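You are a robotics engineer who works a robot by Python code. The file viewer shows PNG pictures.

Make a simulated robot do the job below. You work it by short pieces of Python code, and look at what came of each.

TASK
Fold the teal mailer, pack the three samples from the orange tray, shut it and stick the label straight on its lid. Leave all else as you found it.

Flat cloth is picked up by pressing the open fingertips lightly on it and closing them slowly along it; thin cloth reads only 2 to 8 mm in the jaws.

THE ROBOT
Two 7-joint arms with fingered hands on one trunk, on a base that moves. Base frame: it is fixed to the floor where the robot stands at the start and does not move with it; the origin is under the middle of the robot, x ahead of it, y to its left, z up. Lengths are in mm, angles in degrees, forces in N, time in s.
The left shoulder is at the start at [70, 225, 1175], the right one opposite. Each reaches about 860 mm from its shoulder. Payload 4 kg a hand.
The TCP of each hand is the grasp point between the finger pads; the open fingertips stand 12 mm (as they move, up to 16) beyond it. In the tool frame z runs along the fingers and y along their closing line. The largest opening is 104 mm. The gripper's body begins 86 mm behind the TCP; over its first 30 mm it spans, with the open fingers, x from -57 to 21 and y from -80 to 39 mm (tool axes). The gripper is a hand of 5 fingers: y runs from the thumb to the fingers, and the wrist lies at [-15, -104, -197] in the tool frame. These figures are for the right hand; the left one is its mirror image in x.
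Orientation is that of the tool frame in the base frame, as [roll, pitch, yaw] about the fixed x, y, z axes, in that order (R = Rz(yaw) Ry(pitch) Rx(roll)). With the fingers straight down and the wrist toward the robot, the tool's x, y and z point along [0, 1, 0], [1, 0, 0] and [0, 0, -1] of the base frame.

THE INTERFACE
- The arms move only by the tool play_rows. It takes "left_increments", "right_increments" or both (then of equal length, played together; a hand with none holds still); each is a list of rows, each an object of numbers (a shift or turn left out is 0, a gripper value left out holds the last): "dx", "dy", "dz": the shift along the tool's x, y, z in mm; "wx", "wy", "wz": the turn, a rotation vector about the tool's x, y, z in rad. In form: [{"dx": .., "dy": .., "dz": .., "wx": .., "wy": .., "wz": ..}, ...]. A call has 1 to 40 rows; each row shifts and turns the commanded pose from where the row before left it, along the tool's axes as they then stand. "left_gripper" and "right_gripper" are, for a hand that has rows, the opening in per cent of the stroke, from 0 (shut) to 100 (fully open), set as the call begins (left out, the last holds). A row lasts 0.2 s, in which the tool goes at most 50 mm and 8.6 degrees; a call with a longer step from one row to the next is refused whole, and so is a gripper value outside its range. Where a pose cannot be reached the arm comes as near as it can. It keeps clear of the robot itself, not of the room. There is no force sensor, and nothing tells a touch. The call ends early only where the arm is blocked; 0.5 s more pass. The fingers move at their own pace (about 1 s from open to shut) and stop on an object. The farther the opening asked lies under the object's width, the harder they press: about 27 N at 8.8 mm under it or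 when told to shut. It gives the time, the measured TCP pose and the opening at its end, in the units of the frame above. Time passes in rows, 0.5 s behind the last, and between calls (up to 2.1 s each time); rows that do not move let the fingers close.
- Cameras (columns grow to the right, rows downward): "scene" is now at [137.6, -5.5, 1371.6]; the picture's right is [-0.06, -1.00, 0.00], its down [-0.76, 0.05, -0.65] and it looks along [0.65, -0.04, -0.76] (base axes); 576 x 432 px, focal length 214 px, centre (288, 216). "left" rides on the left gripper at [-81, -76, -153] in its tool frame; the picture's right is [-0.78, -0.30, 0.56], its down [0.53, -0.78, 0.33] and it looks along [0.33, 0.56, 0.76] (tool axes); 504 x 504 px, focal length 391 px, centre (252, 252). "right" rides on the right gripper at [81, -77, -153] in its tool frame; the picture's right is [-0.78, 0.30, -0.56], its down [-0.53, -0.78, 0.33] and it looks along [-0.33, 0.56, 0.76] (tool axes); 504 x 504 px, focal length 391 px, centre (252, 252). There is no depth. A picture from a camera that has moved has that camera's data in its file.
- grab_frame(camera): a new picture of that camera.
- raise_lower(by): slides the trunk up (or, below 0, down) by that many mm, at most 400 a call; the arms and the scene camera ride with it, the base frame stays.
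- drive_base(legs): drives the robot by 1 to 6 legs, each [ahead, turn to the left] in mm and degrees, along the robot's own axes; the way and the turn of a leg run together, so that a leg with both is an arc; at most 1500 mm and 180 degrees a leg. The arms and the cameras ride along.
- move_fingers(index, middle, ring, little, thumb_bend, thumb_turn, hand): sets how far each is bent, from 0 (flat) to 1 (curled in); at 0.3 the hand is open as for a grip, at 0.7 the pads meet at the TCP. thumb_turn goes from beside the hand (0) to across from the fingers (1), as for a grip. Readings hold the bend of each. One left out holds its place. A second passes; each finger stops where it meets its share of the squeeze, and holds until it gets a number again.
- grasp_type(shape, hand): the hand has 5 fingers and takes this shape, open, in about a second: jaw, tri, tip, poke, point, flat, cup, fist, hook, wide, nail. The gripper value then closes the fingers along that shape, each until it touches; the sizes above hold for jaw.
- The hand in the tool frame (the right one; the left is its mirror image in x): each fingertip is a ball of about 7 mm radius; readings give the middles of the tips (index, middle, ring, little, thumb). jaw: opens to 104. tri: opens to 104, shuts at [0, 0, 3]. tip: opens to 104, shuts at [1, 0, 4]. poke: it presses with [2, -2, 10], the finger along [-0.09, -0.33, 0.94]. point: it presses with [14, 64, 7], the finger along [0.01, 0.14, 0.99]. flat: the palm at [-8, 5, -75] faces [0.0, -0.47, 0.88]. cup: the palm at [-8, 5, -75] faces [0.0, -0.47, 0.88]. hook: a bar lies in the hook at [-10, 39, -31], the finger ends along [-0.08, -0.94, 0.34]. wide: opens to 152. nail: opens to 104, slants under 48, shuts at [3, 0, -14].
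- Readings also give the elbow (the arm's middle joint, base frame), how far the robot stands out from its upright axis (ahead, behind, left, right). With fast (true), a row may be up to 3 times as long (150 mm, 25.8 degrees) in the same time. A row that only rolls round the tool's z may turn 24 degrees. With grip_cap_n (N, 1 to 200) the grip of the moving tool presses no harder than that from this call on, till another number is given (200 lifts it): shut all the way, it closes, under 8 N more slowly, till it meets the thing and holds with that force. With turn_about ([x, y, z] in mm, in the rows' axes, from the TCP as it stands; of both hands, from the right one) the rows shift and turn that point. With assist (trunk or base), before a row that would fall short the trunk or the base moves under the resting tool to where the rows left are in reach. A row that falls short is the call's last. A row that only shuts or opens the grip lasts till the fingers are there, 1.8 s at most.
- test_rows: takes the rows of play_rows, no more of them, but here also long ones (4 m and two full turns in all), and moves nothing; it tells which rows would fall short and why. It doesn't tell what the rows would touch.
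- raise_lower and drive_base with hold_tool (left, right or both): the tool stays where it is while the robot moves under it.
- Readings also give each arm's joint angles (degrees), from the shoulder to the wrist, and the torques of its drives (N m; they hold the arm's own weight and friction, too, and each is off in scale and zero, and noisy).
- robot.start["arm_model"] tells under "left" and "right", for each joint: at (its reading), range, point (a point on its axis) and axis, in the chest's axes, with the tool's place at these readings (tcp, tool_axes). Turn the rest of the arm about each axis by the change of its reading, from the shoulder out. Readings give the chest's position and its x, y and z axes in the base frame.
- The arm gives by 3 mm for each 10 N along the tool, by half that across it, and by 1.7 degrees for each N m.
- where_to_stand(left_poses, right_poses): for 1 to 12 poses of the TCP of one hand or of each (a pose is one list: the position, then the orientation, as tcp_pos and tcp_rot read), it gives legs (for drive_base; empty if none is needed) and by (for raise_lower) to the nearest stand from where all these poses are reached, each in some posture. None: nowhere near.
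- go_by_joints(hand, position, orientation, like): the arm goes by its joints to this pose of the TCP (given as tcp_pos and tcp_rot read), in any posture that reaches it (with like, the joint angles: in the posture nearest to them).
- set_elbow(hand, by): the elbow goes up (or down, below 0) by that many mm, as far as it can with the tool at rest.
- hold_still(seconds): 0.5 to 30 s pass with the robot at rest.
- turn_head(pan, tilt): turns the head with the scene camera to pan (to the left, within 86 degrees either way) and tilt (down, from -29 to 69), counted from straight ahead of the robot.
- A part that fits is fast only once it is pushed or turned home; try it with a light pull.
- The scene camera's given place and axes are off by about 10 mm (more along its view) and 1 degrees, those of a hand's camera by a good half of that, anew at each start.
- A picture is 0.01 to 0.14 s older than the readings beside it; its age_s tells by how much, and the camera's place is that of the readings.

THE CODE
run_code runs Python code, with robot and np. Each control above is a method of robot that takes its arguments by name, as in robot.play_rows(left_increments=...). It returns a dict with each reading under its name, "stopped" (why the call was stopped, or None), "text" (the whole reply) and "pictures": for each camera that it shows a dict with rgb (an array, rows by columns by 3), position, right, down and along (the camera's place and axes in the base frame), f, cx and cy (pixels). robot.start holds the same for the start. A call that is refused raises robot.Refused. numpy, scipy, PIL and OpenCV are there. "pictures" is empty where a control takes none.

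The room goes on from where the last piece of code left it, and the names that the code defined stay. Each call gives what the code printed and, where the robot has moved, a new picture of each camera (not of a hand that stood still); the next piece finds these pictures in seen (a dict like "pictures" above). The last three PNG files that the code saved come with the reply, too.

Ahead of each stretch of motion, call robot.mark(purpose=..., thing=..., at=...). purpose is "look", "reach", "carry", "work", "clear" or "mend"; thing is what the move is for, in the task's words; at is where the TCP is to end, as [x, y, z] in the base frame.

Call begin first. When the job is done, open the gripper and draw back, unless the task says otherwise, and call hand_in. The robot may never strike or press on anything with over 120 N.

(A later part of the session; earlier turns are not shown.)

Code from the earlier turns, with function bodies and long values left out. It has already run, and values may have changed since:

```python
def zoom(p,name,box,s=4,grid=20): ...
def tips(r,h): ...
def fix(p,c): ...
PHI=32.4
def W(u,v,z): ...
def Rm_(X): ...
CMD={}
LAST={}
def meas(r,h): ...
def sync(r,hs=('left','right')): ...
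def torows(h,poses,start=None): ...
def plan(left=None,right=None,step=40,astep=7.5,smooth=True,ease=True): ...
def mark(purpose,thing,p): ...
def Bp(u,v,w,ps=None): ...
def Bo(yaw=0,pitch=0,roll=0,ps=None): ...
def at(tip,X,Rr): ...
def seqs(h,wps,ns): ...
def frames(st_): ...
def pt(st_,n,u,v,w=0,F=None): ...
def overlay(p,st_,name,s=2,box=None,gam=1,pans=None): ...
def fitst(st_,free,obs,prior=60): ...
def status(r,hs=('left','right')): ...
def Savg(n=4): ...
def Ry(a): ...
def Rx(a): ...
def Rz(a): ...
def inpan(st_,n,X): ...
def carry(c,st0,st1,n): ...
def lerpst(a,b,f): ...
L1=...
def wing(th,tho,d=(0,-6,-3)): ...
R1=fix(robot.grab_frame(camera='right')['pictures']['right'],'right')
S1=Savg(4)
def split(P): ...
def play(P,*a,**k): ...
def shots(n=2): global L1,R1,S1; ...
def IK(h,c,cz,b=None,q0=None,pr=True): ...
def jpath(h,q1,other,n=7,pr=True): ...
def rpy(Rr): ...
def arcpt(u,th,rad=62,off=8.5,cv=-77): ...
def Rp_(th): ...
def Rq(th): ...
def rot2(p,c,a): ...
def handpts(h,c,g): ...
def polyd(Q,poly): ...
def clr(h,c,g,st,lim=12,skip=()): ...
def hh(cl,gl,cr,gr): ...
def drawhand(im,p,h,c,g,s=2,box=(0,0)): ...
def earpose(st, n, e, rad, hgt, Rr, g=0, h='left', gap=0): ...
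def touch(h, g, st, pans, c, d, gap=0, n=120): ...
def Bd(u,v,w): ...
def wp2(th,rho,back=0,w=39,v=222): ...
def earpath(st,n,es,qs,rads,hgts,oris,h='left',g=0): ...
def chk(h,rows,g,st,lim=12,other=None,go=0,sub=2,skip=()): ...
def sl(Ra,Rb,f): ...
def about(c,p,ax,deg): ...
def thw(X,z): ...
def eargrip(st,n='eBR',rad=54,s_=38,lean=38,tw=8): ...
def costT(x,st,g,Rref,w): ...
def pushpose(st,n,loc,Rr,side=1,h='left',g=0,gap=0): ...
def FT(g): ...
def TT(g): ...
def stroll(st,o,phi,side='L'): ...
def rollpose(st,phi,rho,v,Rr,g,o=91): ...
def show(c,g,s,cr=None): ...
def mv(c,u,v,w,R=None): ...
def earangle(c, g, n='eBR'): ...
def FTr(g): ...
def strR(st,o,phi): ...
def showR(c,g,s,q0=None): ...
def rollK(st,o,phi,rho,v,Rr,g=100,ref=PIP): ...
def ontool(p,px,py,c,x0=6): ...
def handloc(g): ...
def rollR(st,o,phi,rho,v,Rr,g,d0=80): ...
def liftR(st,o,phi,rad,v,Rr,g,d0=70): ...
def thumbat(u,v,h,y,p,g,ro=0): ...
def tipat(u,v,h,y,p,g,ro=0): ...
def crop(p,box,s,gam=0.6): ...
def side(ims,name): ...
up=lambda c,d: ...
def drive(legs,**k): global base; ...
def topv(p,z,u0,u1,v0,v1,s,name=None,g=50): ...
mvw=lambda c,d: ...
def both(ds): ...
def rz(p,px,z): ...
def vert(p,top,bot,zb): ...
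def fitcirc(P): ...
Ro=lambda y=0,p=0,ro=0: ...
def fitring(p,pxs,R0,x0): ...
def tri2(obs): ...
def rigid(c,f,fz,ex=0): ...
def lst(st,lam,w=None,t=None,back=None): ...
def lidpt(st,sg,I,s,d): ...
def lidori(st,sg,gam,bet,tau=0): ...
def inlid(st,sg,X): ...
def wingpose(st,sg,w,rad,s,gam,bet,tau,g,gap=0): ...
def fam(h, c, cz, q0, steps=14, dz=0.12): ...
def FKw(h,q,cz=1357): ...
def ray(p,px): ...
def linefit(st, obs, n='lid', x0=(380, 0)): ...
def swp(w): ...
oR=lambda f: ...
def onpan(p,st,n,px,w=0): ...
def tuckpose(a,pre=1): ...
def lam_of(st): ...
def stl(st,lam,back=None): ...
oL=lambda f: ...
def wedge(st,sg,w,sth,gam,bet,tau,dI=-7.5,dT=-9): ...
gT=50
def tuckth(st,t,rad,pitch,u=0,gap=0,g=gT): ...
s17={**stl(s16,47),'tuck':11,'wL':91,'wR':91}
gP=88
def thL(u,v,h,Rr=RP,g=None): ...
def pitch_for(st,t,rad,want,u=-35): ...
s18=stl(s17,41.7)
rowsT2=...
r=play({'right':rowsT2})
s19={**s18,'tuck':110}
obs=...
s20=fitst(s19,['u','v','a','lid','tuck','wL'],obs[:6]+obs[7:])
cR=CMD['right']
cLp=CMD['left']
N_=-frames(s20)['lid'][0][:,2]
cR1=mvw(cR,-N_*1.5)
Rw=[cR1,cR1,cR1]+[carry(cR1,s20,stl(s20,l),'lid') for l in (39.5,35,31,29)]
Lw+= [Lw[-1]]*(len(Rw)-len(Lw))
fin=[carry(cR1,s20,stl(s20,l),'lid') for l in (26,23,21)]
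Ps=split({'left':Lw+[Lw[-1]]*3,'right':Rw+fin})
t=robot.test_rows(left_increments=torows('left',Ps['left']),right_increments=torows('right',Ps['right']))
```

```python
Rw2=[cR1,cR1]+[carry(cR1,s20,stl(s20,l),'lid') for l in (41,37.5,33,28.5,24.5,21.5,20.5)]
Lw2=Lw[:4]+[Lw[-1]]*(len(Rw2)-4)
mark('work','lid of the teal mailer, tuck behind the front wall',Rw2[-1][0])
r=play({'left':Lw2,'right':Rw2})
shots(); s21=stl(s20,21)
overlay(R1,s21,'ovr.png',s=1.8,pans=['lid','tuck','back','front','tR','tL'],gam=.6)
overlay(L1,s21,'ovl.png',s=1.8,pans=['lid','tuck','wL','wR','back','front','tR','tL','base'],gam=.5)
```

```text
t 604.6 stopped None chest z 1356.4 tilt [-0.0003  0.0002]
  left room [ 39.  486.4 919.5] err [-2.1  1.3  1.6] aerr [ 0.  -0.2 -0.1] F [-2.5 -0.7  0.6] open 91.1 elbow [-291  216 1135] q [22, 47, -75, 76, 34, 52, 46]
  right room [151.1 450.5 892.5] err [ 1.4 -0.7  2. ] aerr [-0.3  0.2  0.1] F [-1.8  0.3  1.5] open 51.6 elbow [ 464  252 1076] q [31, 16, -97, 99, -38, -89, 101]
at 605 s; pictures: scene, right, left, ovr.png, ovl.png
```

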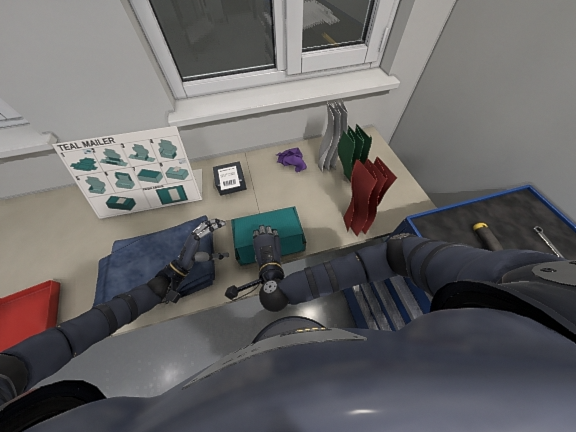

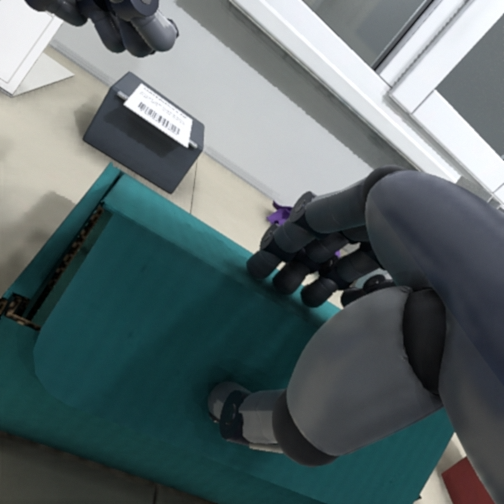

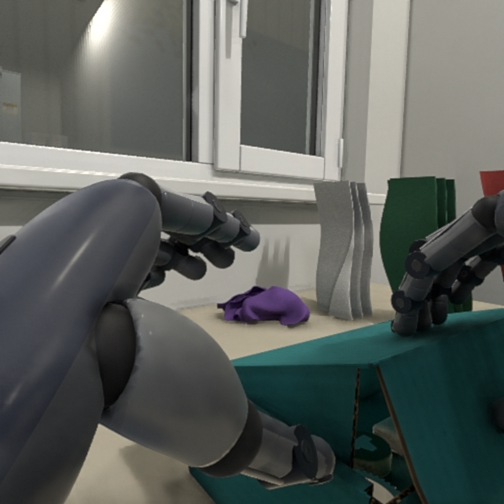

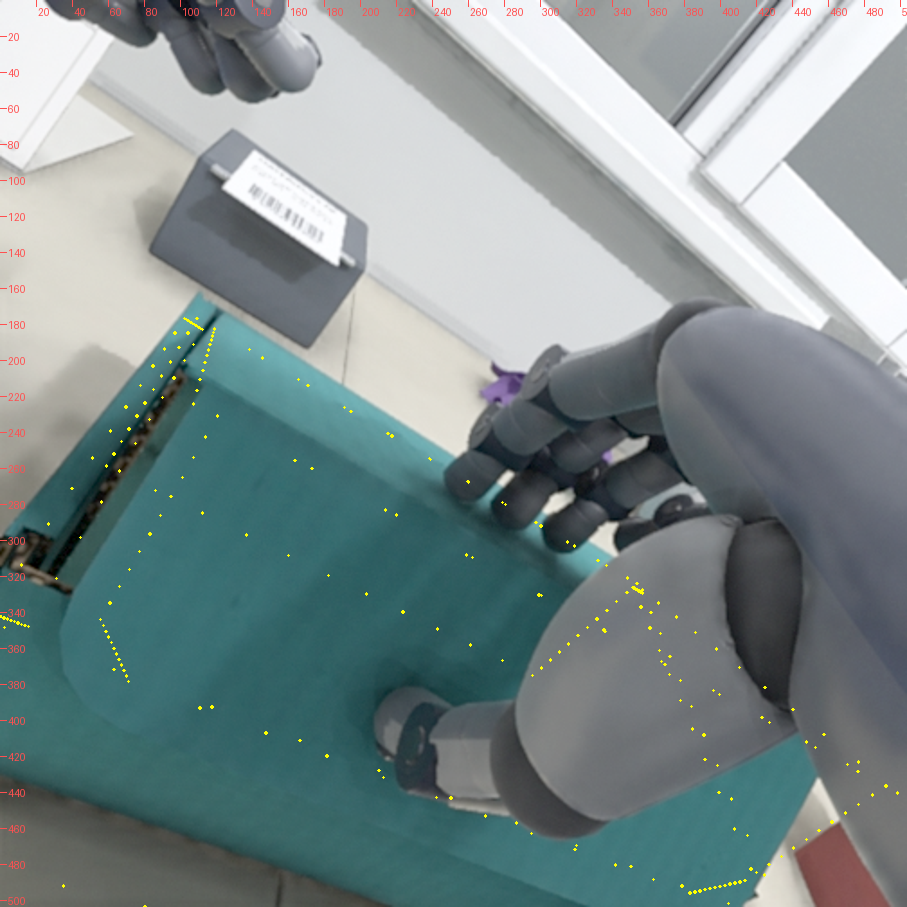

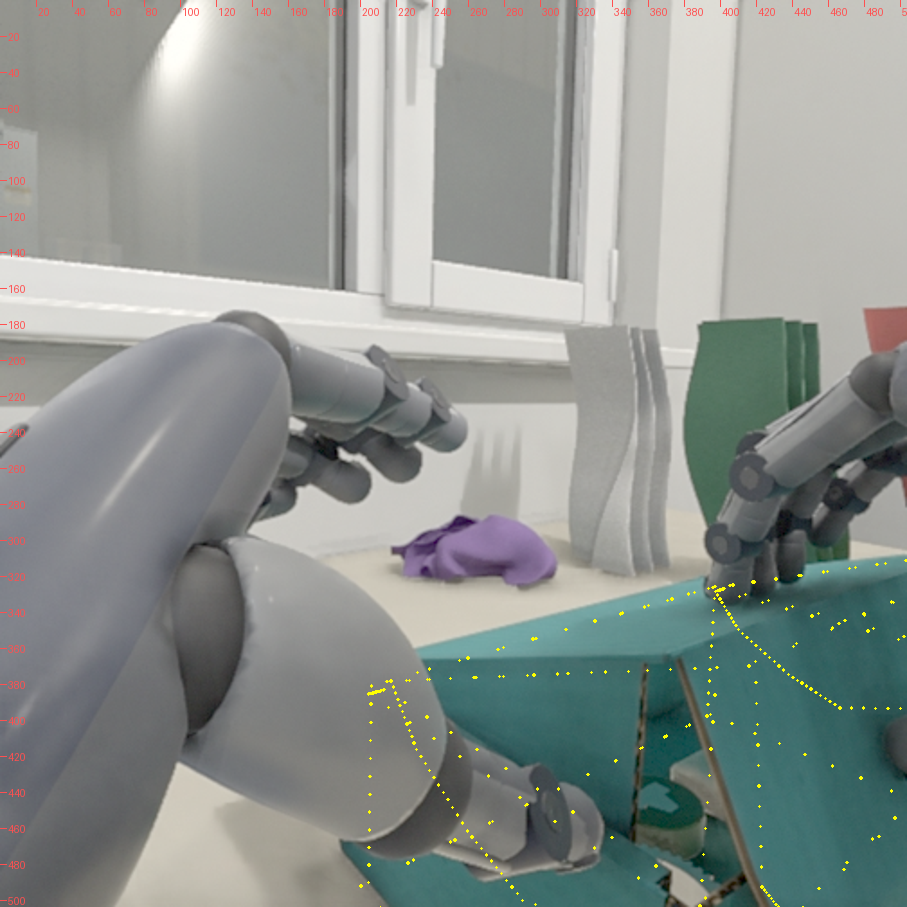

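```python
zoom(L1,'z1.png',(180,300,504,504),3,20)
obs=[(R1,('lid',-110.5,307),(103,203)),(R1,('back',-117.5,156),(111,163)),(R1,('front',-117.5,-153),(8,316)),
(L1,('wL',-110.5,300),(358,367)),(L1,('lid',-110.5,307),(371,364)),(L1,('tuck',-103,360),(418,491)),(L1,('base',-121,77),(188,467))]
s22=fitst({**s21,'tuck':85,'v':515},['u','v','a','lid','tuck','front'],obs); print(lam_of(s22))
overlay(R1,s22,'ovr.png',s=1.8,pans=['lid','tuck','back','front','tR','tL'],gam=.6)
overlay(S1,s22,'ov.png',s=6,box=(200,190,340,290),pans=['lid','tuck','back','front','tR','tL'])
r=LAST['r']
print(np.array([inlid(s22,1,x) for x in tips(r,'right')]).tolist(),inpan(s22,'tuck',tips(r,'right')[4]).round(1),inpan(s22,'base',tips(r,'left')[4]).round(1))
```

```text
{'u': 179.6, 'v': 516.1, 'a': -0.5, 'lid': 70.3, 'tuck': 87.5, 'front': 89.3} res [ 1.2 -1.8  0.8  2.3  0.2  0.2 -0.1 -0.7  0.1  1.9 -0.2  3.5 -3.5 12.8]
19.900000000000006
[[143, 122, -5], [126, 122, -5], [109, 125, -7], [94, 134, -17], [140, 164, 46]] [-29.7 353.1 -11.5] [-144.2  -66.3   98.7]
at 605 s; pictures: z1.png, ovr.png, ov.png
```

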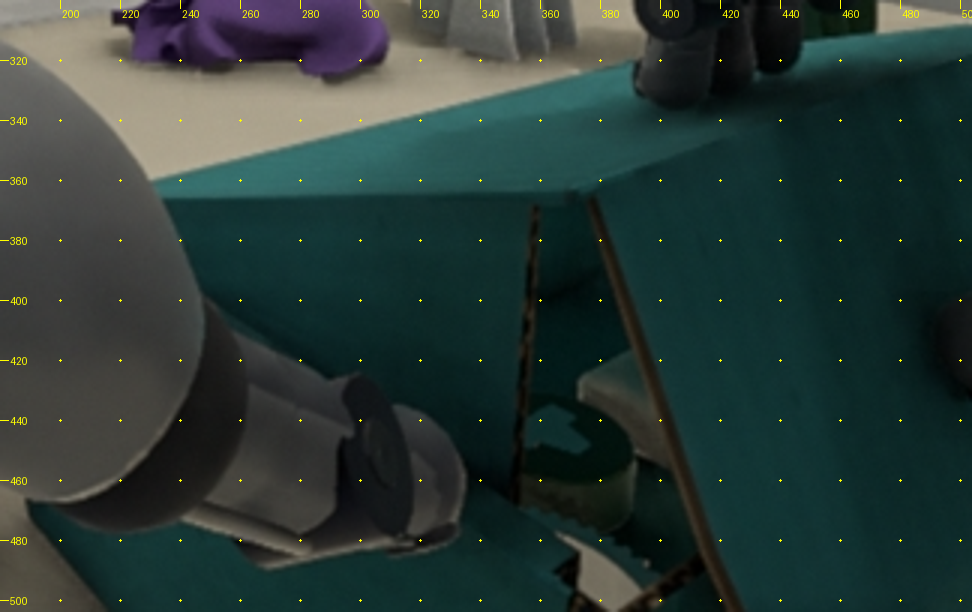

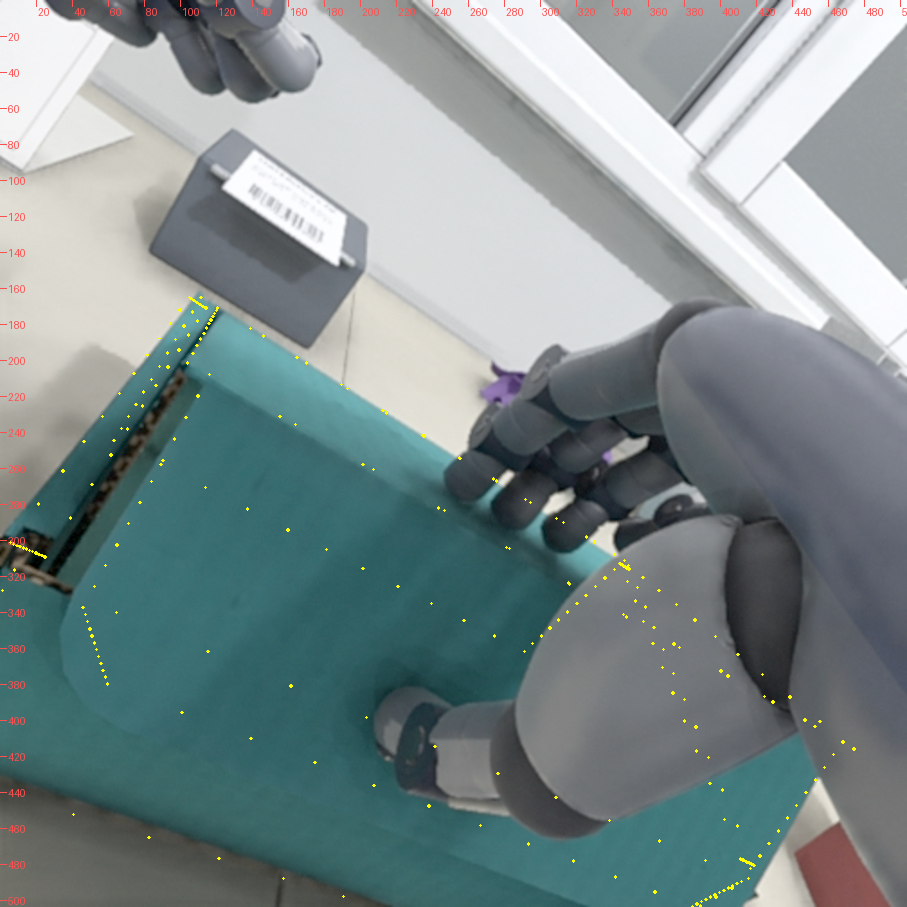

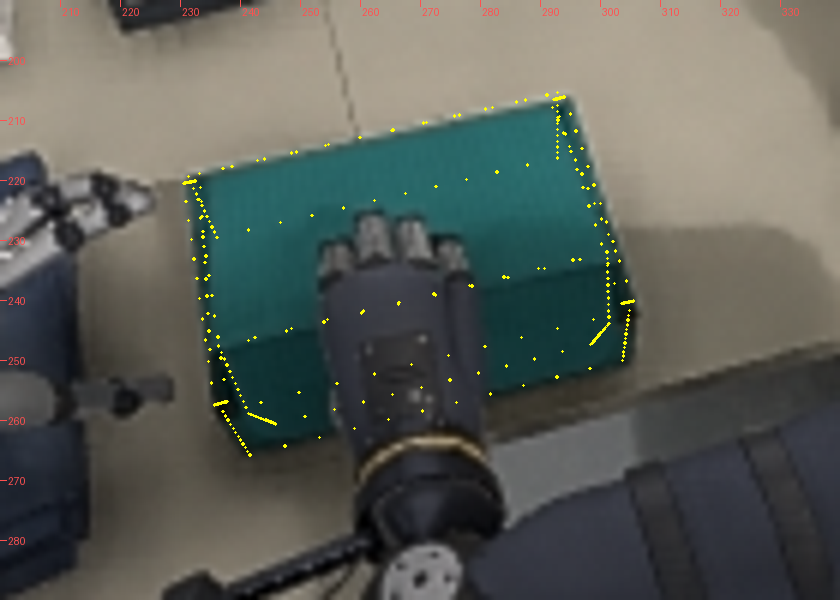

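```python
s22=stl(s22,19.3); s22['tuck']=89; s22['front']=88; pose=np.array([*W(s22['u'],s22['v'],0)[:2],s22['a']+PHI])
r=LAST['r']; sync(r,['left']); cz=1357
RB=lidori(stl(s22,90,90),-1,18,36,18)
cB=at(TT(34),Bp(-38,77+10.5,63),RB)
print([inpan(s22,'base',frames(s22)['base'][1]+RB[:,k]).round(2) for k in range(3)],clr('left',cB,34,stl(s22,29),15))
qL=np.array(r['left_joint angles']); qB=IK('left',cB,cz,q0=[70,35,-115,70,0,25,130])
c=CMD['left']
wl=[(mv(c,-8,35,22)[0],sl(c[1],RB,.25)),(Bp(-135,85,130),sl(c[1],RB,.62)),(Bp(-85,120,95),sl(c[1],RB,.9)),(cB[0]+Bd(-8,10,8),RB),cB]
PL=plan(left=wl,step=36,astep=8); gl=lambda i:max(34,88-20*i)
def wedgeT(st,t,rad,want=0,u=-30,gap=0):
    # thumb on the tuck, fingers 'want' mm off the lid
    for p_ in np.arange(-5,50,.25):
        c_=tuckth(st,t,rad,p_,u=u,gap=gap)
        if -inpan(st,'lid',c_[0]+c_[1]@FT(gT))[2]-8.5>=want: return c_,p_
cUp,p_=wedgeT(stl(s22,30),84,44); print(p_, inlid(stl(s22,30),1,cUp[0]+cUp[1]@FT(gT)))
cNow,p_=wedgeT(s22,89,46); print(p_,Rm_(cNow[0]-meas(r,'right')[0]).round(1),Rm_(CMD['right'][0]-meas(r,'right')[0]).round(1))
Rr_=seqs('right',[cUp],[5]); Rr_+=[cUp]*(len(PL['left'])-5)
chk('left',PL['left'],gl,stl(s22,30),14,other=Rr_,go=gT)
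Ps=split({'left':PL['left'],'right':Rr_})
t=robot.test_rows(left_increments=torows('left',Ps['left']),right_increments=torows('right',Ps['right'])); print(t['text'][:300])
```

```text
[array([-0.77,  0.06, -0.64]), array([ 0.31,  0.9 , -0.29]), array([ 0.56, -0.42, -0.71])] {'back': (0, 'thT'), 'lid': (3, 'th2')}
left [65, 11, -125, 35, -8, 31, 157] e 0.0 elbow [ -99  406 1207] wrist [  -6  620 1001]
21.5 [134 122  -9]
36.25 [-2.1  1.   1.1] [-1.4  0.7 -2. ]
0 [-142  -24  143] {} (92, 'cam', 'cam') wrist [-160  390  928]
1 [-146   -8  153] {} (96, 'idxT', 'idx1') wrist [-163  409  962]
2 [-146   12  156] {} (101, 'idxT', 'idx1') wrist [-162  434  988]
3 [-143   36  148] {} (103, 'thT', 'idx2') wrist [-155  467 1003]
4 [-139   61  139] {} (110, 'thT', 'idxT') wrist [-146  502 1014]
5 [-131   83  128] {} (117, 'thT', 'idxT') wrist [-132  537 1023]
6 [-114  100  115] {} (119, 'thT', 'idxT') wrist [-107  569 1027]
7 [-93 113 100] {} (121, 'thT', 'idxT') wrist [ -78  598 1028]
8 [-68 121  84] {'back': (10, 'thT'), 'lid': (10, 'thT')} (123, 'th2', 'idxT') wrist [ -47  619 1021]
9 [-43 118  67] {'back': (6, 'thT'), 'lid': (7, 'th2')} (120, 'th2', 'idxT') wrist [ -16  626 1010]
10 [-32 113  59] {'back': (0, 'thT'), 'lid': (3, 'th2')} (114, 'cam', 'idx1') wrist [  -6  620 1001]
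every row is in reach
left fingertips at the last pose, as now bent (base frame): [[662.0, 216.0, 824.0], [656.0, 228.0, 813.0], [650.0, 242.0, 805.0], [646.0, 263.0, 808.0], [562.0, 198.0, 852.0]]
right fingertips at the last pose, as now bent (base frame): [[493.0, 142.0, 930.0], [502.0, 128.0, 93
at 605 s; pictures: scene
```

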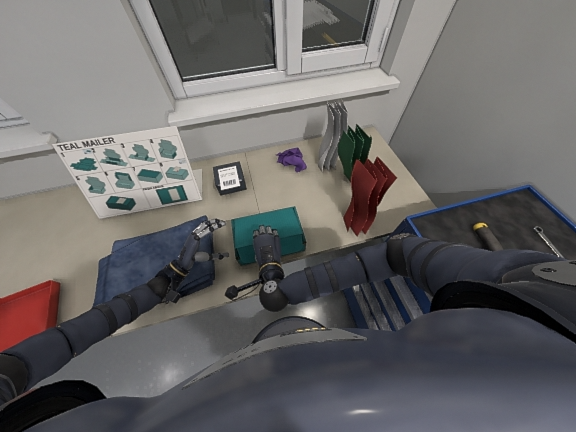

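```python
mark('mend','back wall of the teal mailer, as a stop',cB[0])
r=play(Ps,lg=34)
shots(); s23={**stl(s22,30),'tuck':84}
overlay(R1,s23,'ovr.png',s=1.8,pans=['lid','tuck','back','front','tR','tL'],gam=.6)
overlay(L1,s23,'ovl.png',s=1.8,pans=['lid','tuck','wL','back','front','tR','tL','base'],gam=.6)
overlay(S1,s23,'ov.png',s=6,box=(200,180,340,290),pans=['lid','tuck','back','front','tR','tL'])
print(inpan(s23,'base',tips(r,'left')[4]).round(1))
```

```text
t 607.3 stopped None chest z 1357.9 tilt [-0.0003  0.0001]
  left room [146.3 631.5 839. ] err [-1.8  2.6 -0.5] aerr [0.1 0.  0.1] F [-1.2  2.8  2.2] open 34.0 elbow [ -83  405 1211] q [65, 7, -133, 31, 5, 33, 152]
  right room [149.5 459.9 921.2] err [ 0.4  0.2 -0.6] aerr [-0.3  0.1 -0.1] F [-0.4 -1.1  0.9] open 52.2 elbow [ 470  270 1095] q [35, 18, -92, 107, -24, -88, 92]
[-39.1  93.   62.4]
at 608 s; pictures: scene, right, left, ovr.png, ovl.png, ov.png
```

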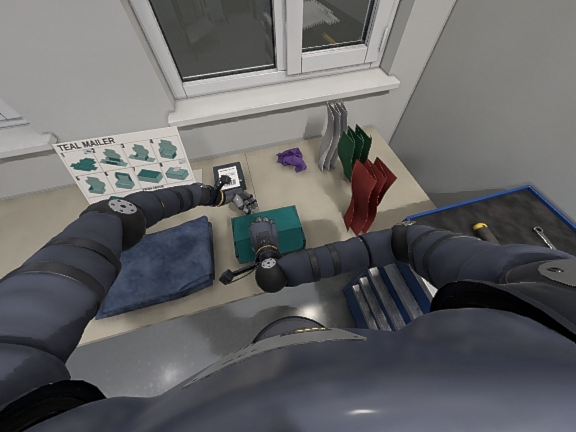

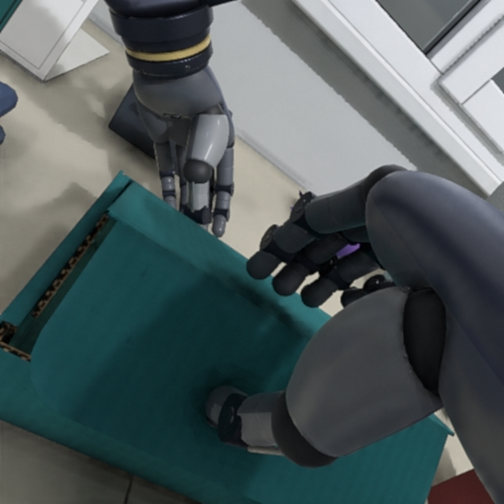

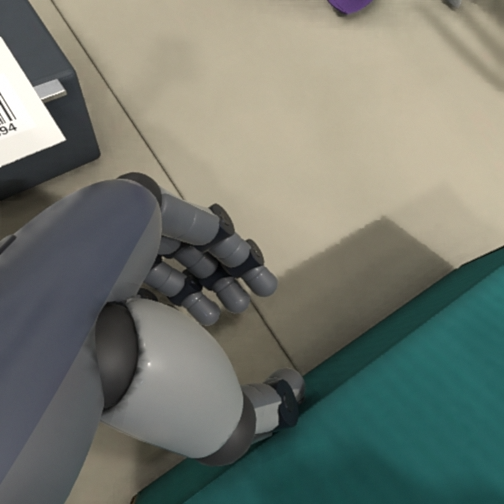

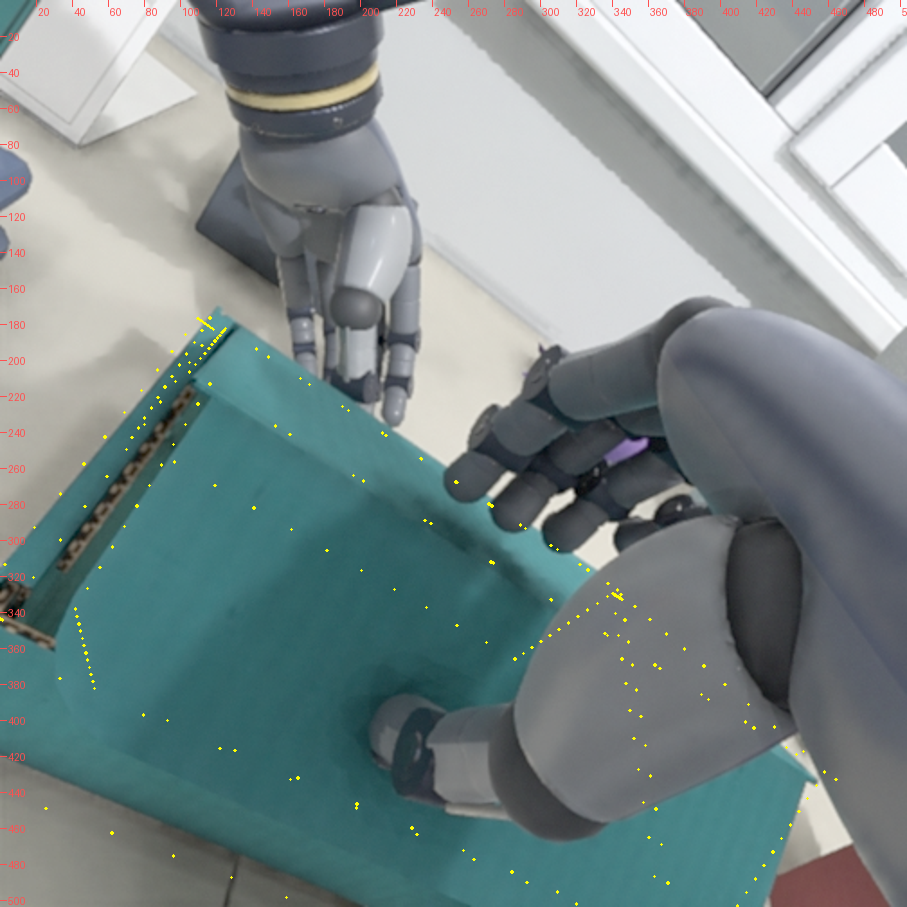

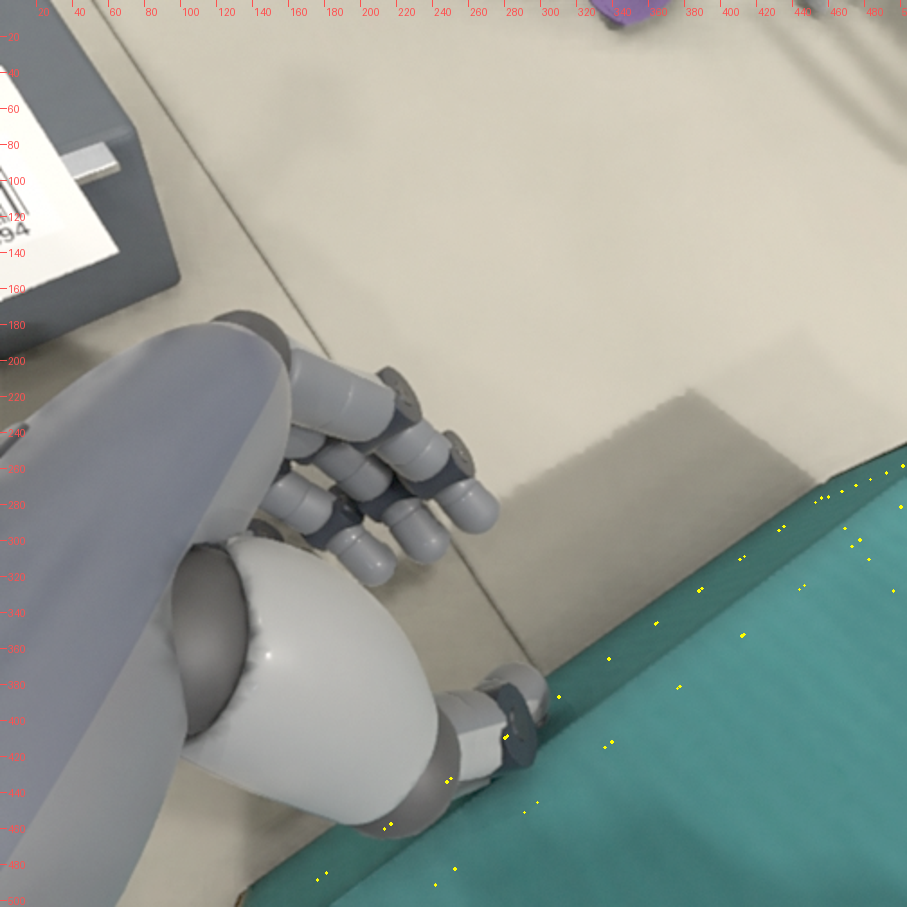

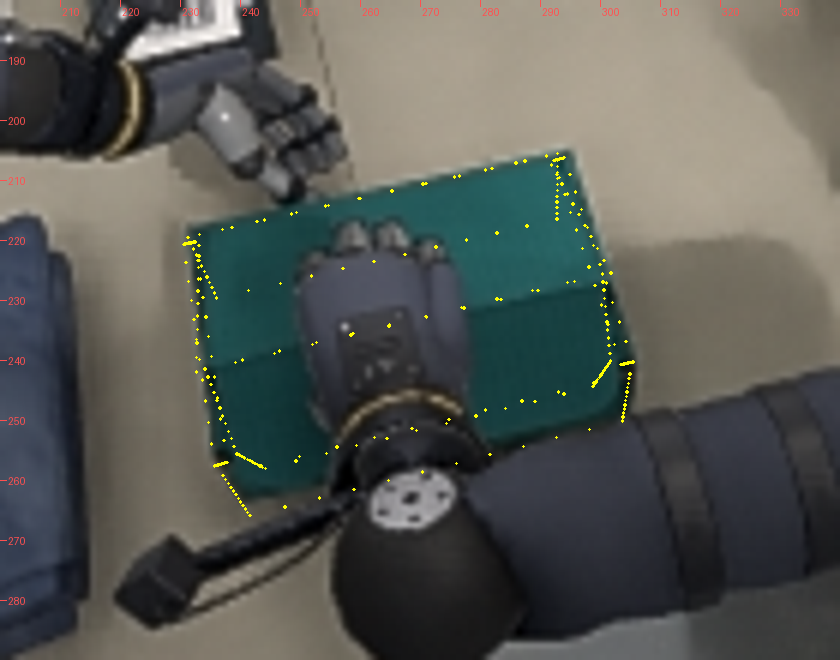

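```python
s23.update(v=519.5); s23=stl(s23,29.3); pose=np.array([*W(s23['u'],s23['v'],0)[:2],s23['a']+PHI])
print(inpan({**s23,'tuck':80},'tuck',tips(r,'right')[4]).round(1),np.array([inlid(s23,1,x) for x in tips(r,'right')]).tolist())
s24=stl(s23,29.5)
rowsT3=[]
for t_,rad,gp in [(86,43.5,-2),(96,42,-3),(104,41,-4),(108,40.5,-4.5)]:
    c_,p_=wedgeT(s24,t_,rad,0.5,gap=gp); rowsT3.append(c_); print(p_,inlid(s24,1,c_[0]+c_[1]@FT(gT)),hh(CMD['left'],34,c_,gT))
mark('mend','tuck flap of the teal mailer',rowsT3[-1][0])
r=play({'right':rowsT3}); status(r,['left'])
shots(); s24['tuck']=108
overlay(R1,s24,'ovr.png',s=1.8,pans=['lid','tuck','back','front','tR','tL'],gam=.6)
overlay(S1,s24,'ov.png',s=6,box=(200,180,340,290),pans=['lid','tuck','back','front','tR','tL'])
```

```text
[-30.1 351.8 -10.1] [[146, 126, -9], [129, 126, -10], [113, 128, -12], [97, 137, -23], [141, 169, 42]]
22.75 [134 119  -9] (111, 'th1', 'idxT')
22.0 [135 110  -9] (102, 'th1', 'idxT')
20.25 [134 101  -9] (94, 'th1', 'idxT')
18.75 [135  97  -9] (89, 'th1', 'idxT')
t 609.1 stopped None chest z 1357.9 tilt [-0.0003  0.    ]
  right room [150.  484.2 910.7] err [ 0.7  0.3 -0.1] aerr [-0.2  0.1  0.2] F [-0.4 -4.7  1.8] open 52.7 elbow [ 471  280 1098] q [37, 18, -90, 103, -19, -84, 90]
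t 609.1 stopped None chest z 1357.9 tilt [-0.0003  0.    ]
  left room [146.1 631.5 838.9] err [-2.   2.6 -0.6] aerr [0.1 0.1 0.2] F [-1.2  3.9 -0.3] open 34.1 elbow [ -83  405 1211] q [66, 8, -133, 31, 5, 33, 152]
at 609 s; pictures: scene, right, ovr.png, ov.png
```

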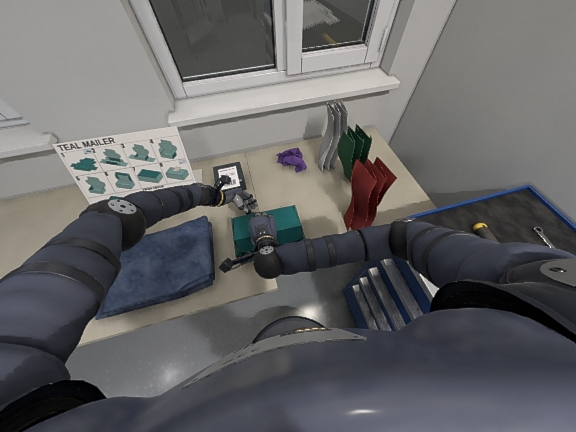

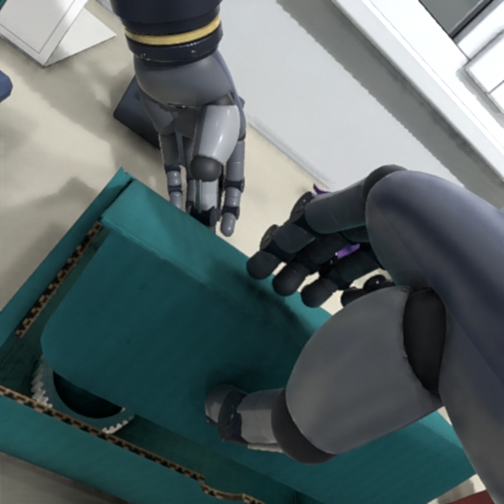

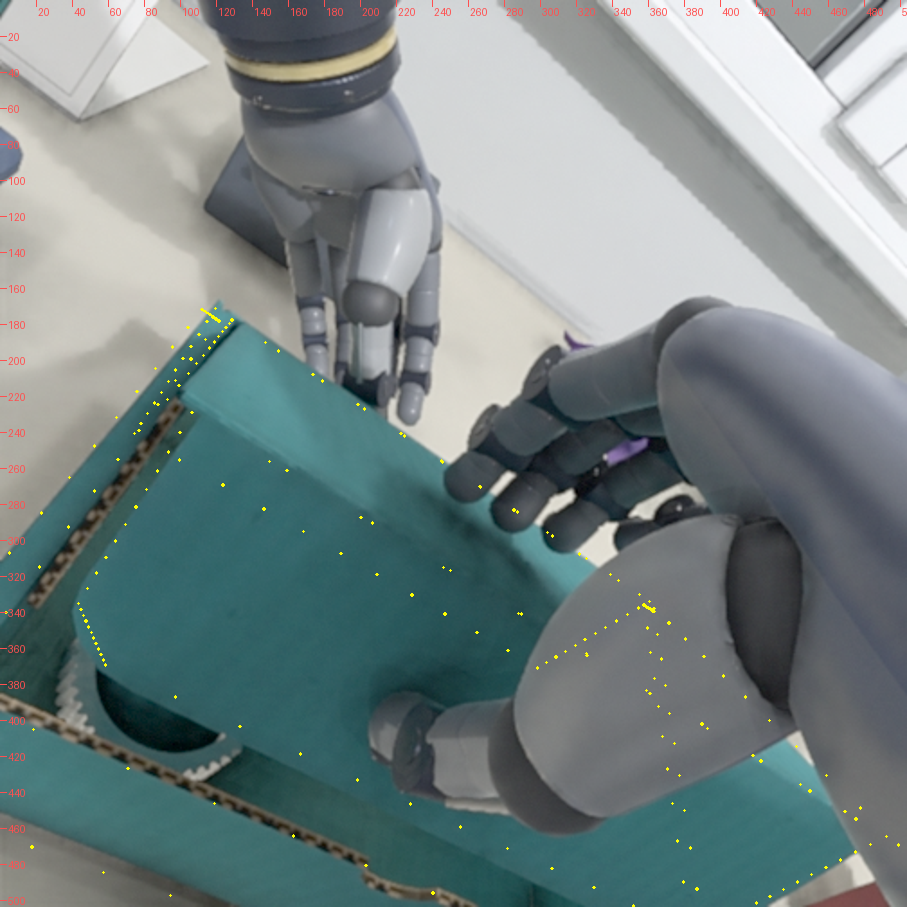

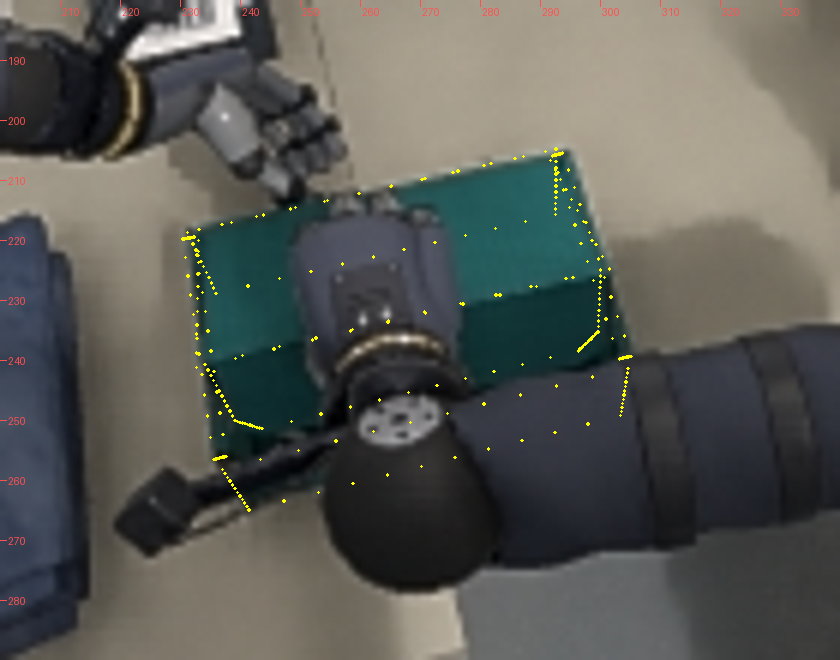

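```python
c0=CMD['right']
rowsD=[carry(c0,s24,stl(s24,l),'lid') for l in (28,24.5,21.5,19.5)]
mark('work','lid of the teal mailer, tuck behind the front wall',rowsD[-1][0])
r=play({'right':rowsD}); status(r,['left'])
shots(); s25=stl(s24,19.8)
overlay(R1,s25,'ovr.png',s=1.8,pans=['lid','tuck','back','front','tR','tL'],gam=.5)
overlay(S1,s25,'ov.png',s=6,box=(200,180,340,290),pans=['lid','back','front'],gam=.6)
```

```text
t 610.7 stopped None chest z 1356.4 tilt [0.0001 0.0001]
  right room [147.9 476.1 890.6] err [-1.3 -0.7  0.3] aerr [-0.5 -0.1 -0.1] F [-0.2 -2.7  1.7] open 50.1 elbow [ 462  263 1090] q [34, 16, -95, 97, -34, -84, 98]
t 610.7 stopped None chest z 1356.4 tilt [0.0001 0.0001]
  left room [146.5 631.9 838.6] err [-1.6  2.9 -0.9] aerr [0.1 0.1 0.2] F [-0.8  4.3  0.5] open 36.1 elbow [ -87  408 1210] q [66, 8, -133, 32, 5, 33, 152]
at 611 s; pictures: scene, right, ovr.png, ov.png
```

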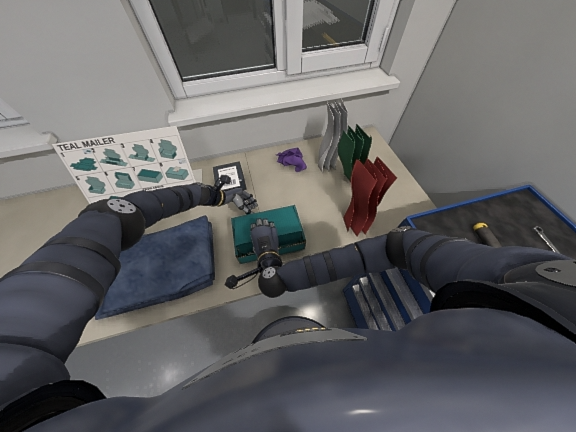

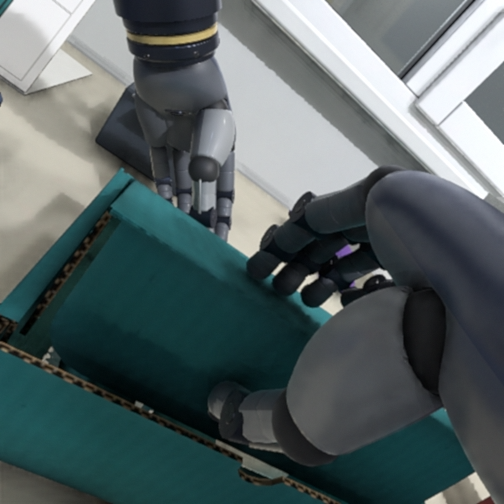

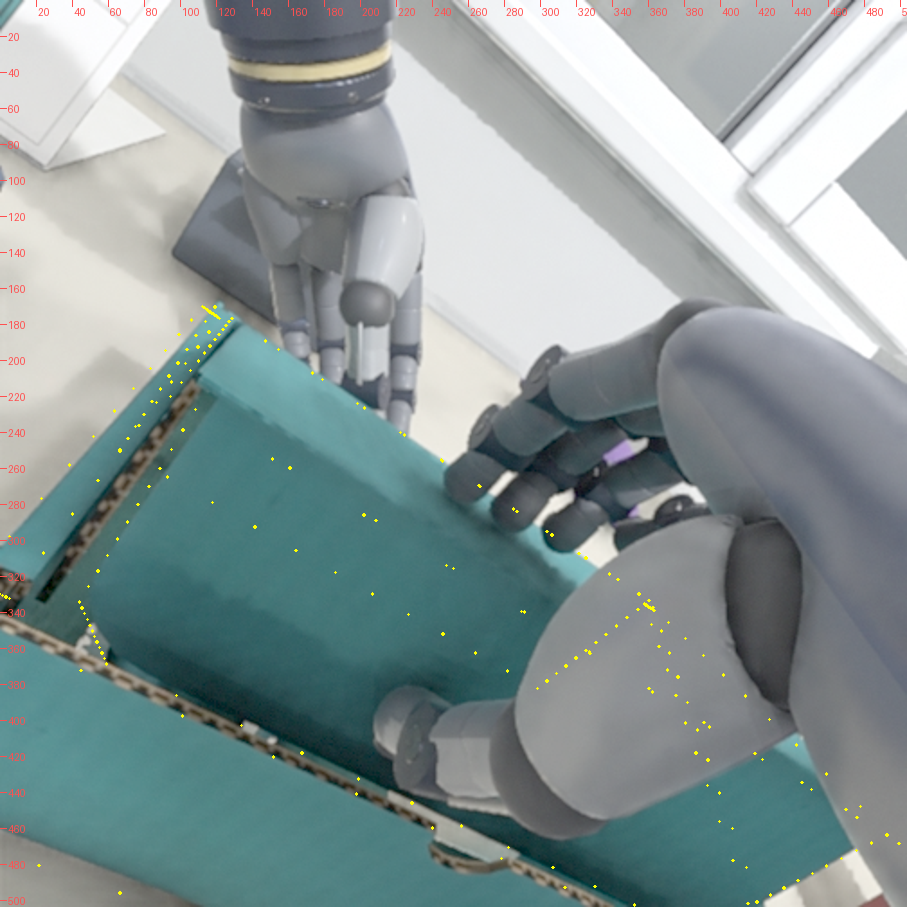

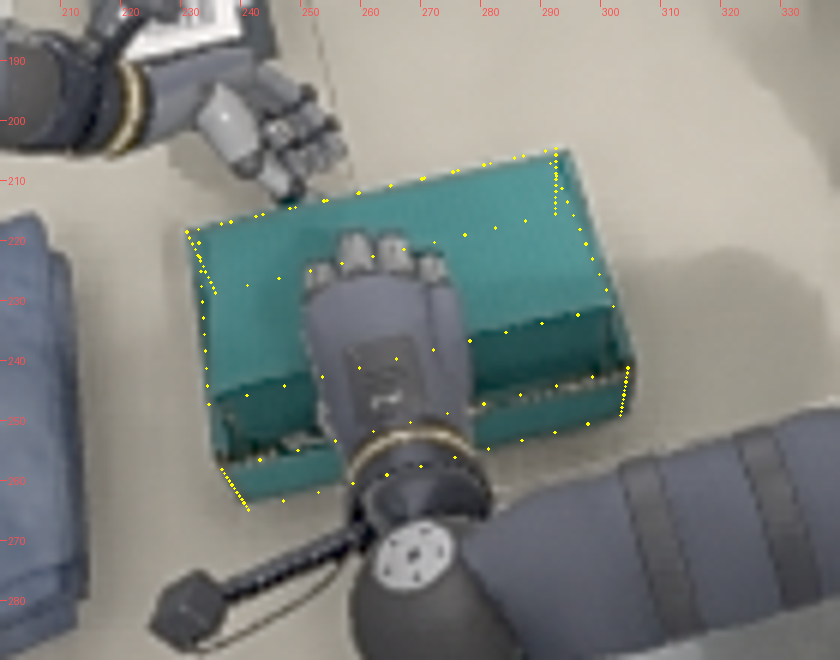

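```python
r=LAST['r']; print(np.array([inlid(s25,1,x) for x in tips(r,'right')]).tolist())
Fm=np.array(r['right_fingertips'])[:2].mean(0); q0_=inpan(s25,'lid',tips(r,'right')[:2].mean(0)); print(q0_.round(1))
e0=CMD['right'][0]-meas(r,'right')[0]
def fing(st,pitch,ds=0,dd=0): return at(Fm,pt(st,'lid',q0_[0],q0_[1]+ds,q0_[2]+dd),Bo(0,pitch,0))
seq=[(19.3,25,.3),(18.3,17,1.3),(16.5,9,2.2),(13,2,3),(8.5,-4,3.6),(4,-7,4),(0.5,-8,4),(-1.5,-8,4)]
rowsC=[mvw(fing(stl(s25,l),p_,ds),e0) for l,p_,ds in seq]
for c_,(l,p_,ds) in zip(rowsC,seq):
    st={**stl(s25,l),'tuck':90+l*.55}; print(l,clr('right',c_,gT,st,14),hh(CMD['left'],34,c_,gT))
t=robot.test_rows(right_increments=torows('right',split({'right':rowsC})['right'])); print(t['text'][:80]); assert 'short' not in t['text']
mark('work','lid of the teal mailer, pressed shut',rowsC[-1][0])
r=play({'right':rowsC}); status(r,['left'])
shots(); s26={**stl(s25,0),'tuck':90}
print(np.array([inpan(s26,'base',x) for x in tips(r,'right')]).round(1).tolist())
overlay(R1,s26,'ovr.png',s=1.8,pans=['lid','back','front','tR','tL'],gam=.5)
overlay(S1,s26,'ov.png',s=6,box=(200,180,340,290),pans=['lid','back','front'],gam=.6)
```

```text
[[148, 100, -10], [131, 100, -10], [114, 102, -13], [99, 110, -24], [142, 143, 38]]
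[-28.8 255.9 -10.1]
19.3 {'front': (10, 'thT'), 'lid': (-2, 'idxT'), 'tuck': (-7, 'thT')} (92, 'th2', 'idxT')
18.3 {'lid': (-2, 'idxT'), 'tuck': (-2, 'thT')} (93, 'th2', 'idxT')
16.5 {'lid': (-2, 'idxT'), 'tuck': (3, 'thT')} (95, 'th2', 'idxT')
13 {'lid': (-3, 'idxT'), 'tuck': (6, 'thT')} (95, 'th2', 'idx2')
8.5 {'lid': (-3, 'idxT'), 'tuck': (9, 'thT')} (94, 'th2', 'idx2')
4 {'lid': (-3, 'idxT'), 'tuck': (13, 'thT')} (92, 'th2', 'idx1')
0.5 {'lid': (-3, 'midT')} (90, 'th2', 'idx1')
-1.5 {'front': (14, 'thT'), 'lid': (-3, 'midT')} (89, 'th2', 'idx1')
every row is in reach
right fingertips at the last pose, as now bent (base frame
t 613.0 stopped None chest z 1357.3 tilt [ 0.     -0.0002]
  right room [149.  460.3 877.1] err [-0.1 -1.3  2.2] aerr [-0.2  0.2 -0.2] F [0.2 0.4 3.7] open 51.2 elbow [ 459  292 1106] q [38, 16, -81, 97, 12, -82, 78]
t 613.0 stopped None chest z 1357.3 tilt [ 0.     -0.0002]
  left room [147.8 628.7 837. ] err [-0.3 -0.2 -2.5] aerr [-0.1  0.   0.1] F [-0.3  0.8 -0.4] open 36.1 elbow [ -84  406 1207] q [66, 8, -133, 32, 5, 32, 152]
[[-36.0, -27.7, 88.1], [-18.6, -26.5, 87.1], [-2.5, -26.6, 91.4], [12.9, -23.0, 102.7], [-30.4, -93.4, 98.2]]
at 613 s; pictures: scene, right, ovr.png, ov.png
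```

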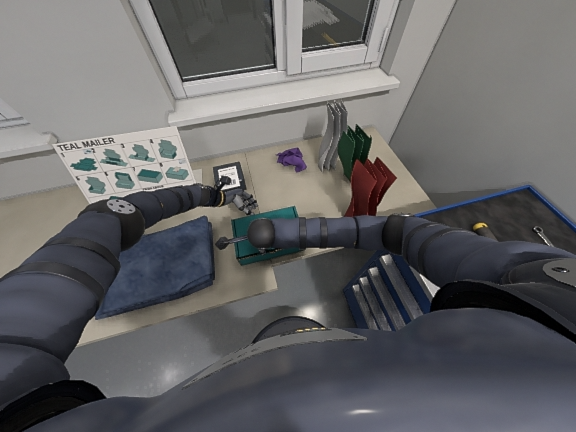

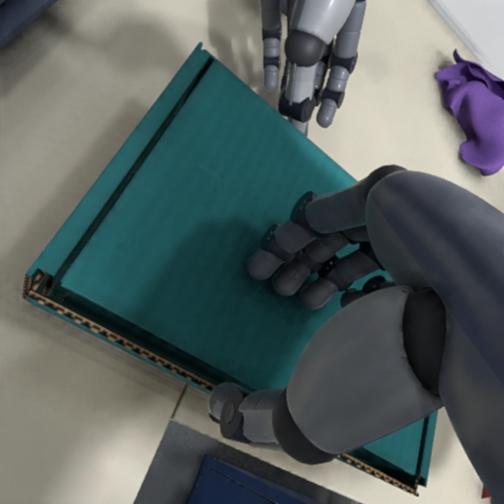

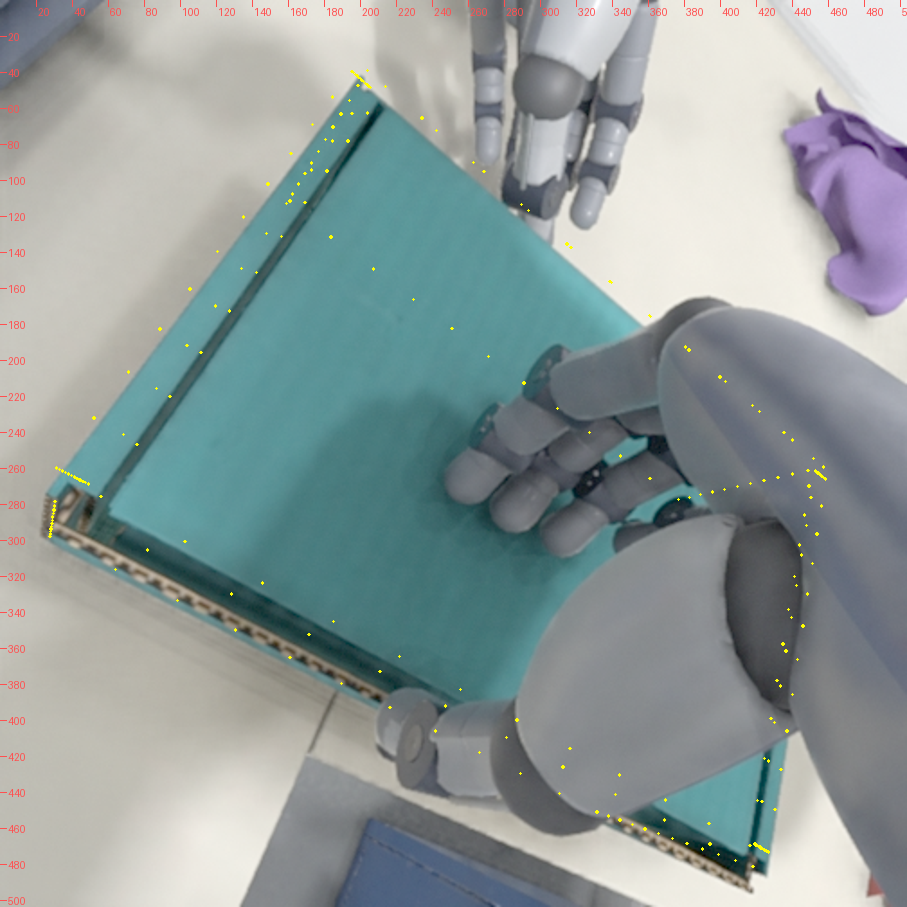

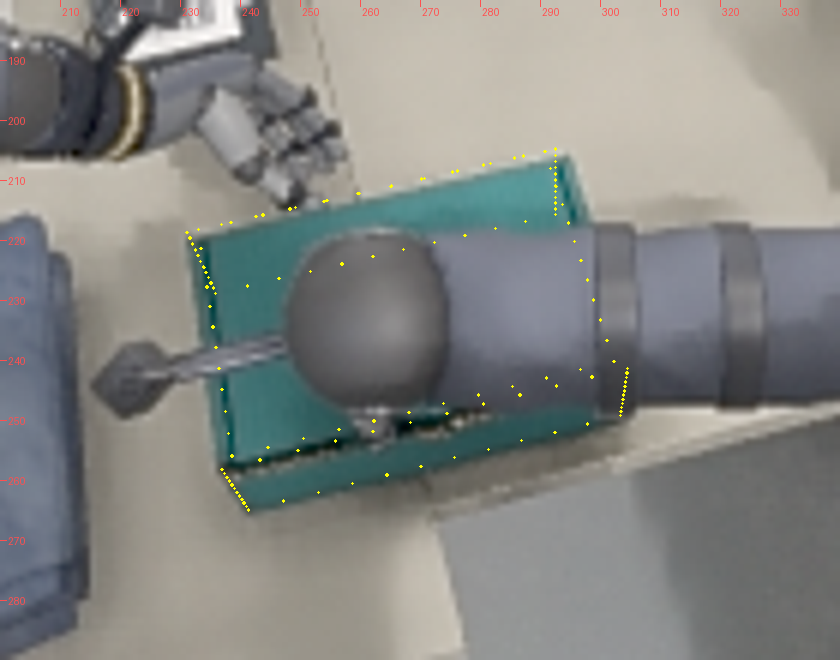

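```python
c0=CMD['right']
r=play({'right':[up(c0,-2.5),up(c0,-5),up(c0,-5)]})
print(np.array([inpan(s26,'base',x) for x in tips(r,'right')[:2]]).round(1).tolist())
Rp=fix(robot.grab_frame(camera='right')['pictures']['right'],'right')
mark('clear','lid of the teal mailer',up(c0,30)[0])
r=play({'right':[up(c0,2),mv(c0,2,0,16),mv(c0,5,0,30)]})
shots()
side([crop(Rp,(10,230,190,380),4,0.6),crop(R1,(10,230,190,380),4,0.6)],'cmp.png')
overlay(R1,s26,'ovr.png',s=1.8,pans=['lid','back','front','tR','tL'],gam=.6)
```

```text
t 613.9 stopped None chest z 1357.3 tilt [-0.0003 -0.0004]
  right room [151.2 461.6 873.4] err [2.1 0.  3.5] aerr [ 0.2  0.3 -0.1] F [-0.1  1.2  6.8] open 51.3 elbow [ 460  291 1108] q [38, 16, -81, 96, 12, -81, 78]
[[-33.9, -26.3, 84.6], [-17.3, -26.3, 84.4]]
t 614.9 stopped None chest z 1357.5 tilt [0.0003 0.    ]
  right room [155.5 461.9 906.6] err [1.4 0.3 1.7] aerr [-0.3  0.1 -0.2] F [-0.8  0.2  0.2] open 52.0 elbow [ 467  294 1116] q [40, 17, -79, 102, 15, -86, 77]
at 615 s; pictures: scene, right, cmp.png, ovr.png
```

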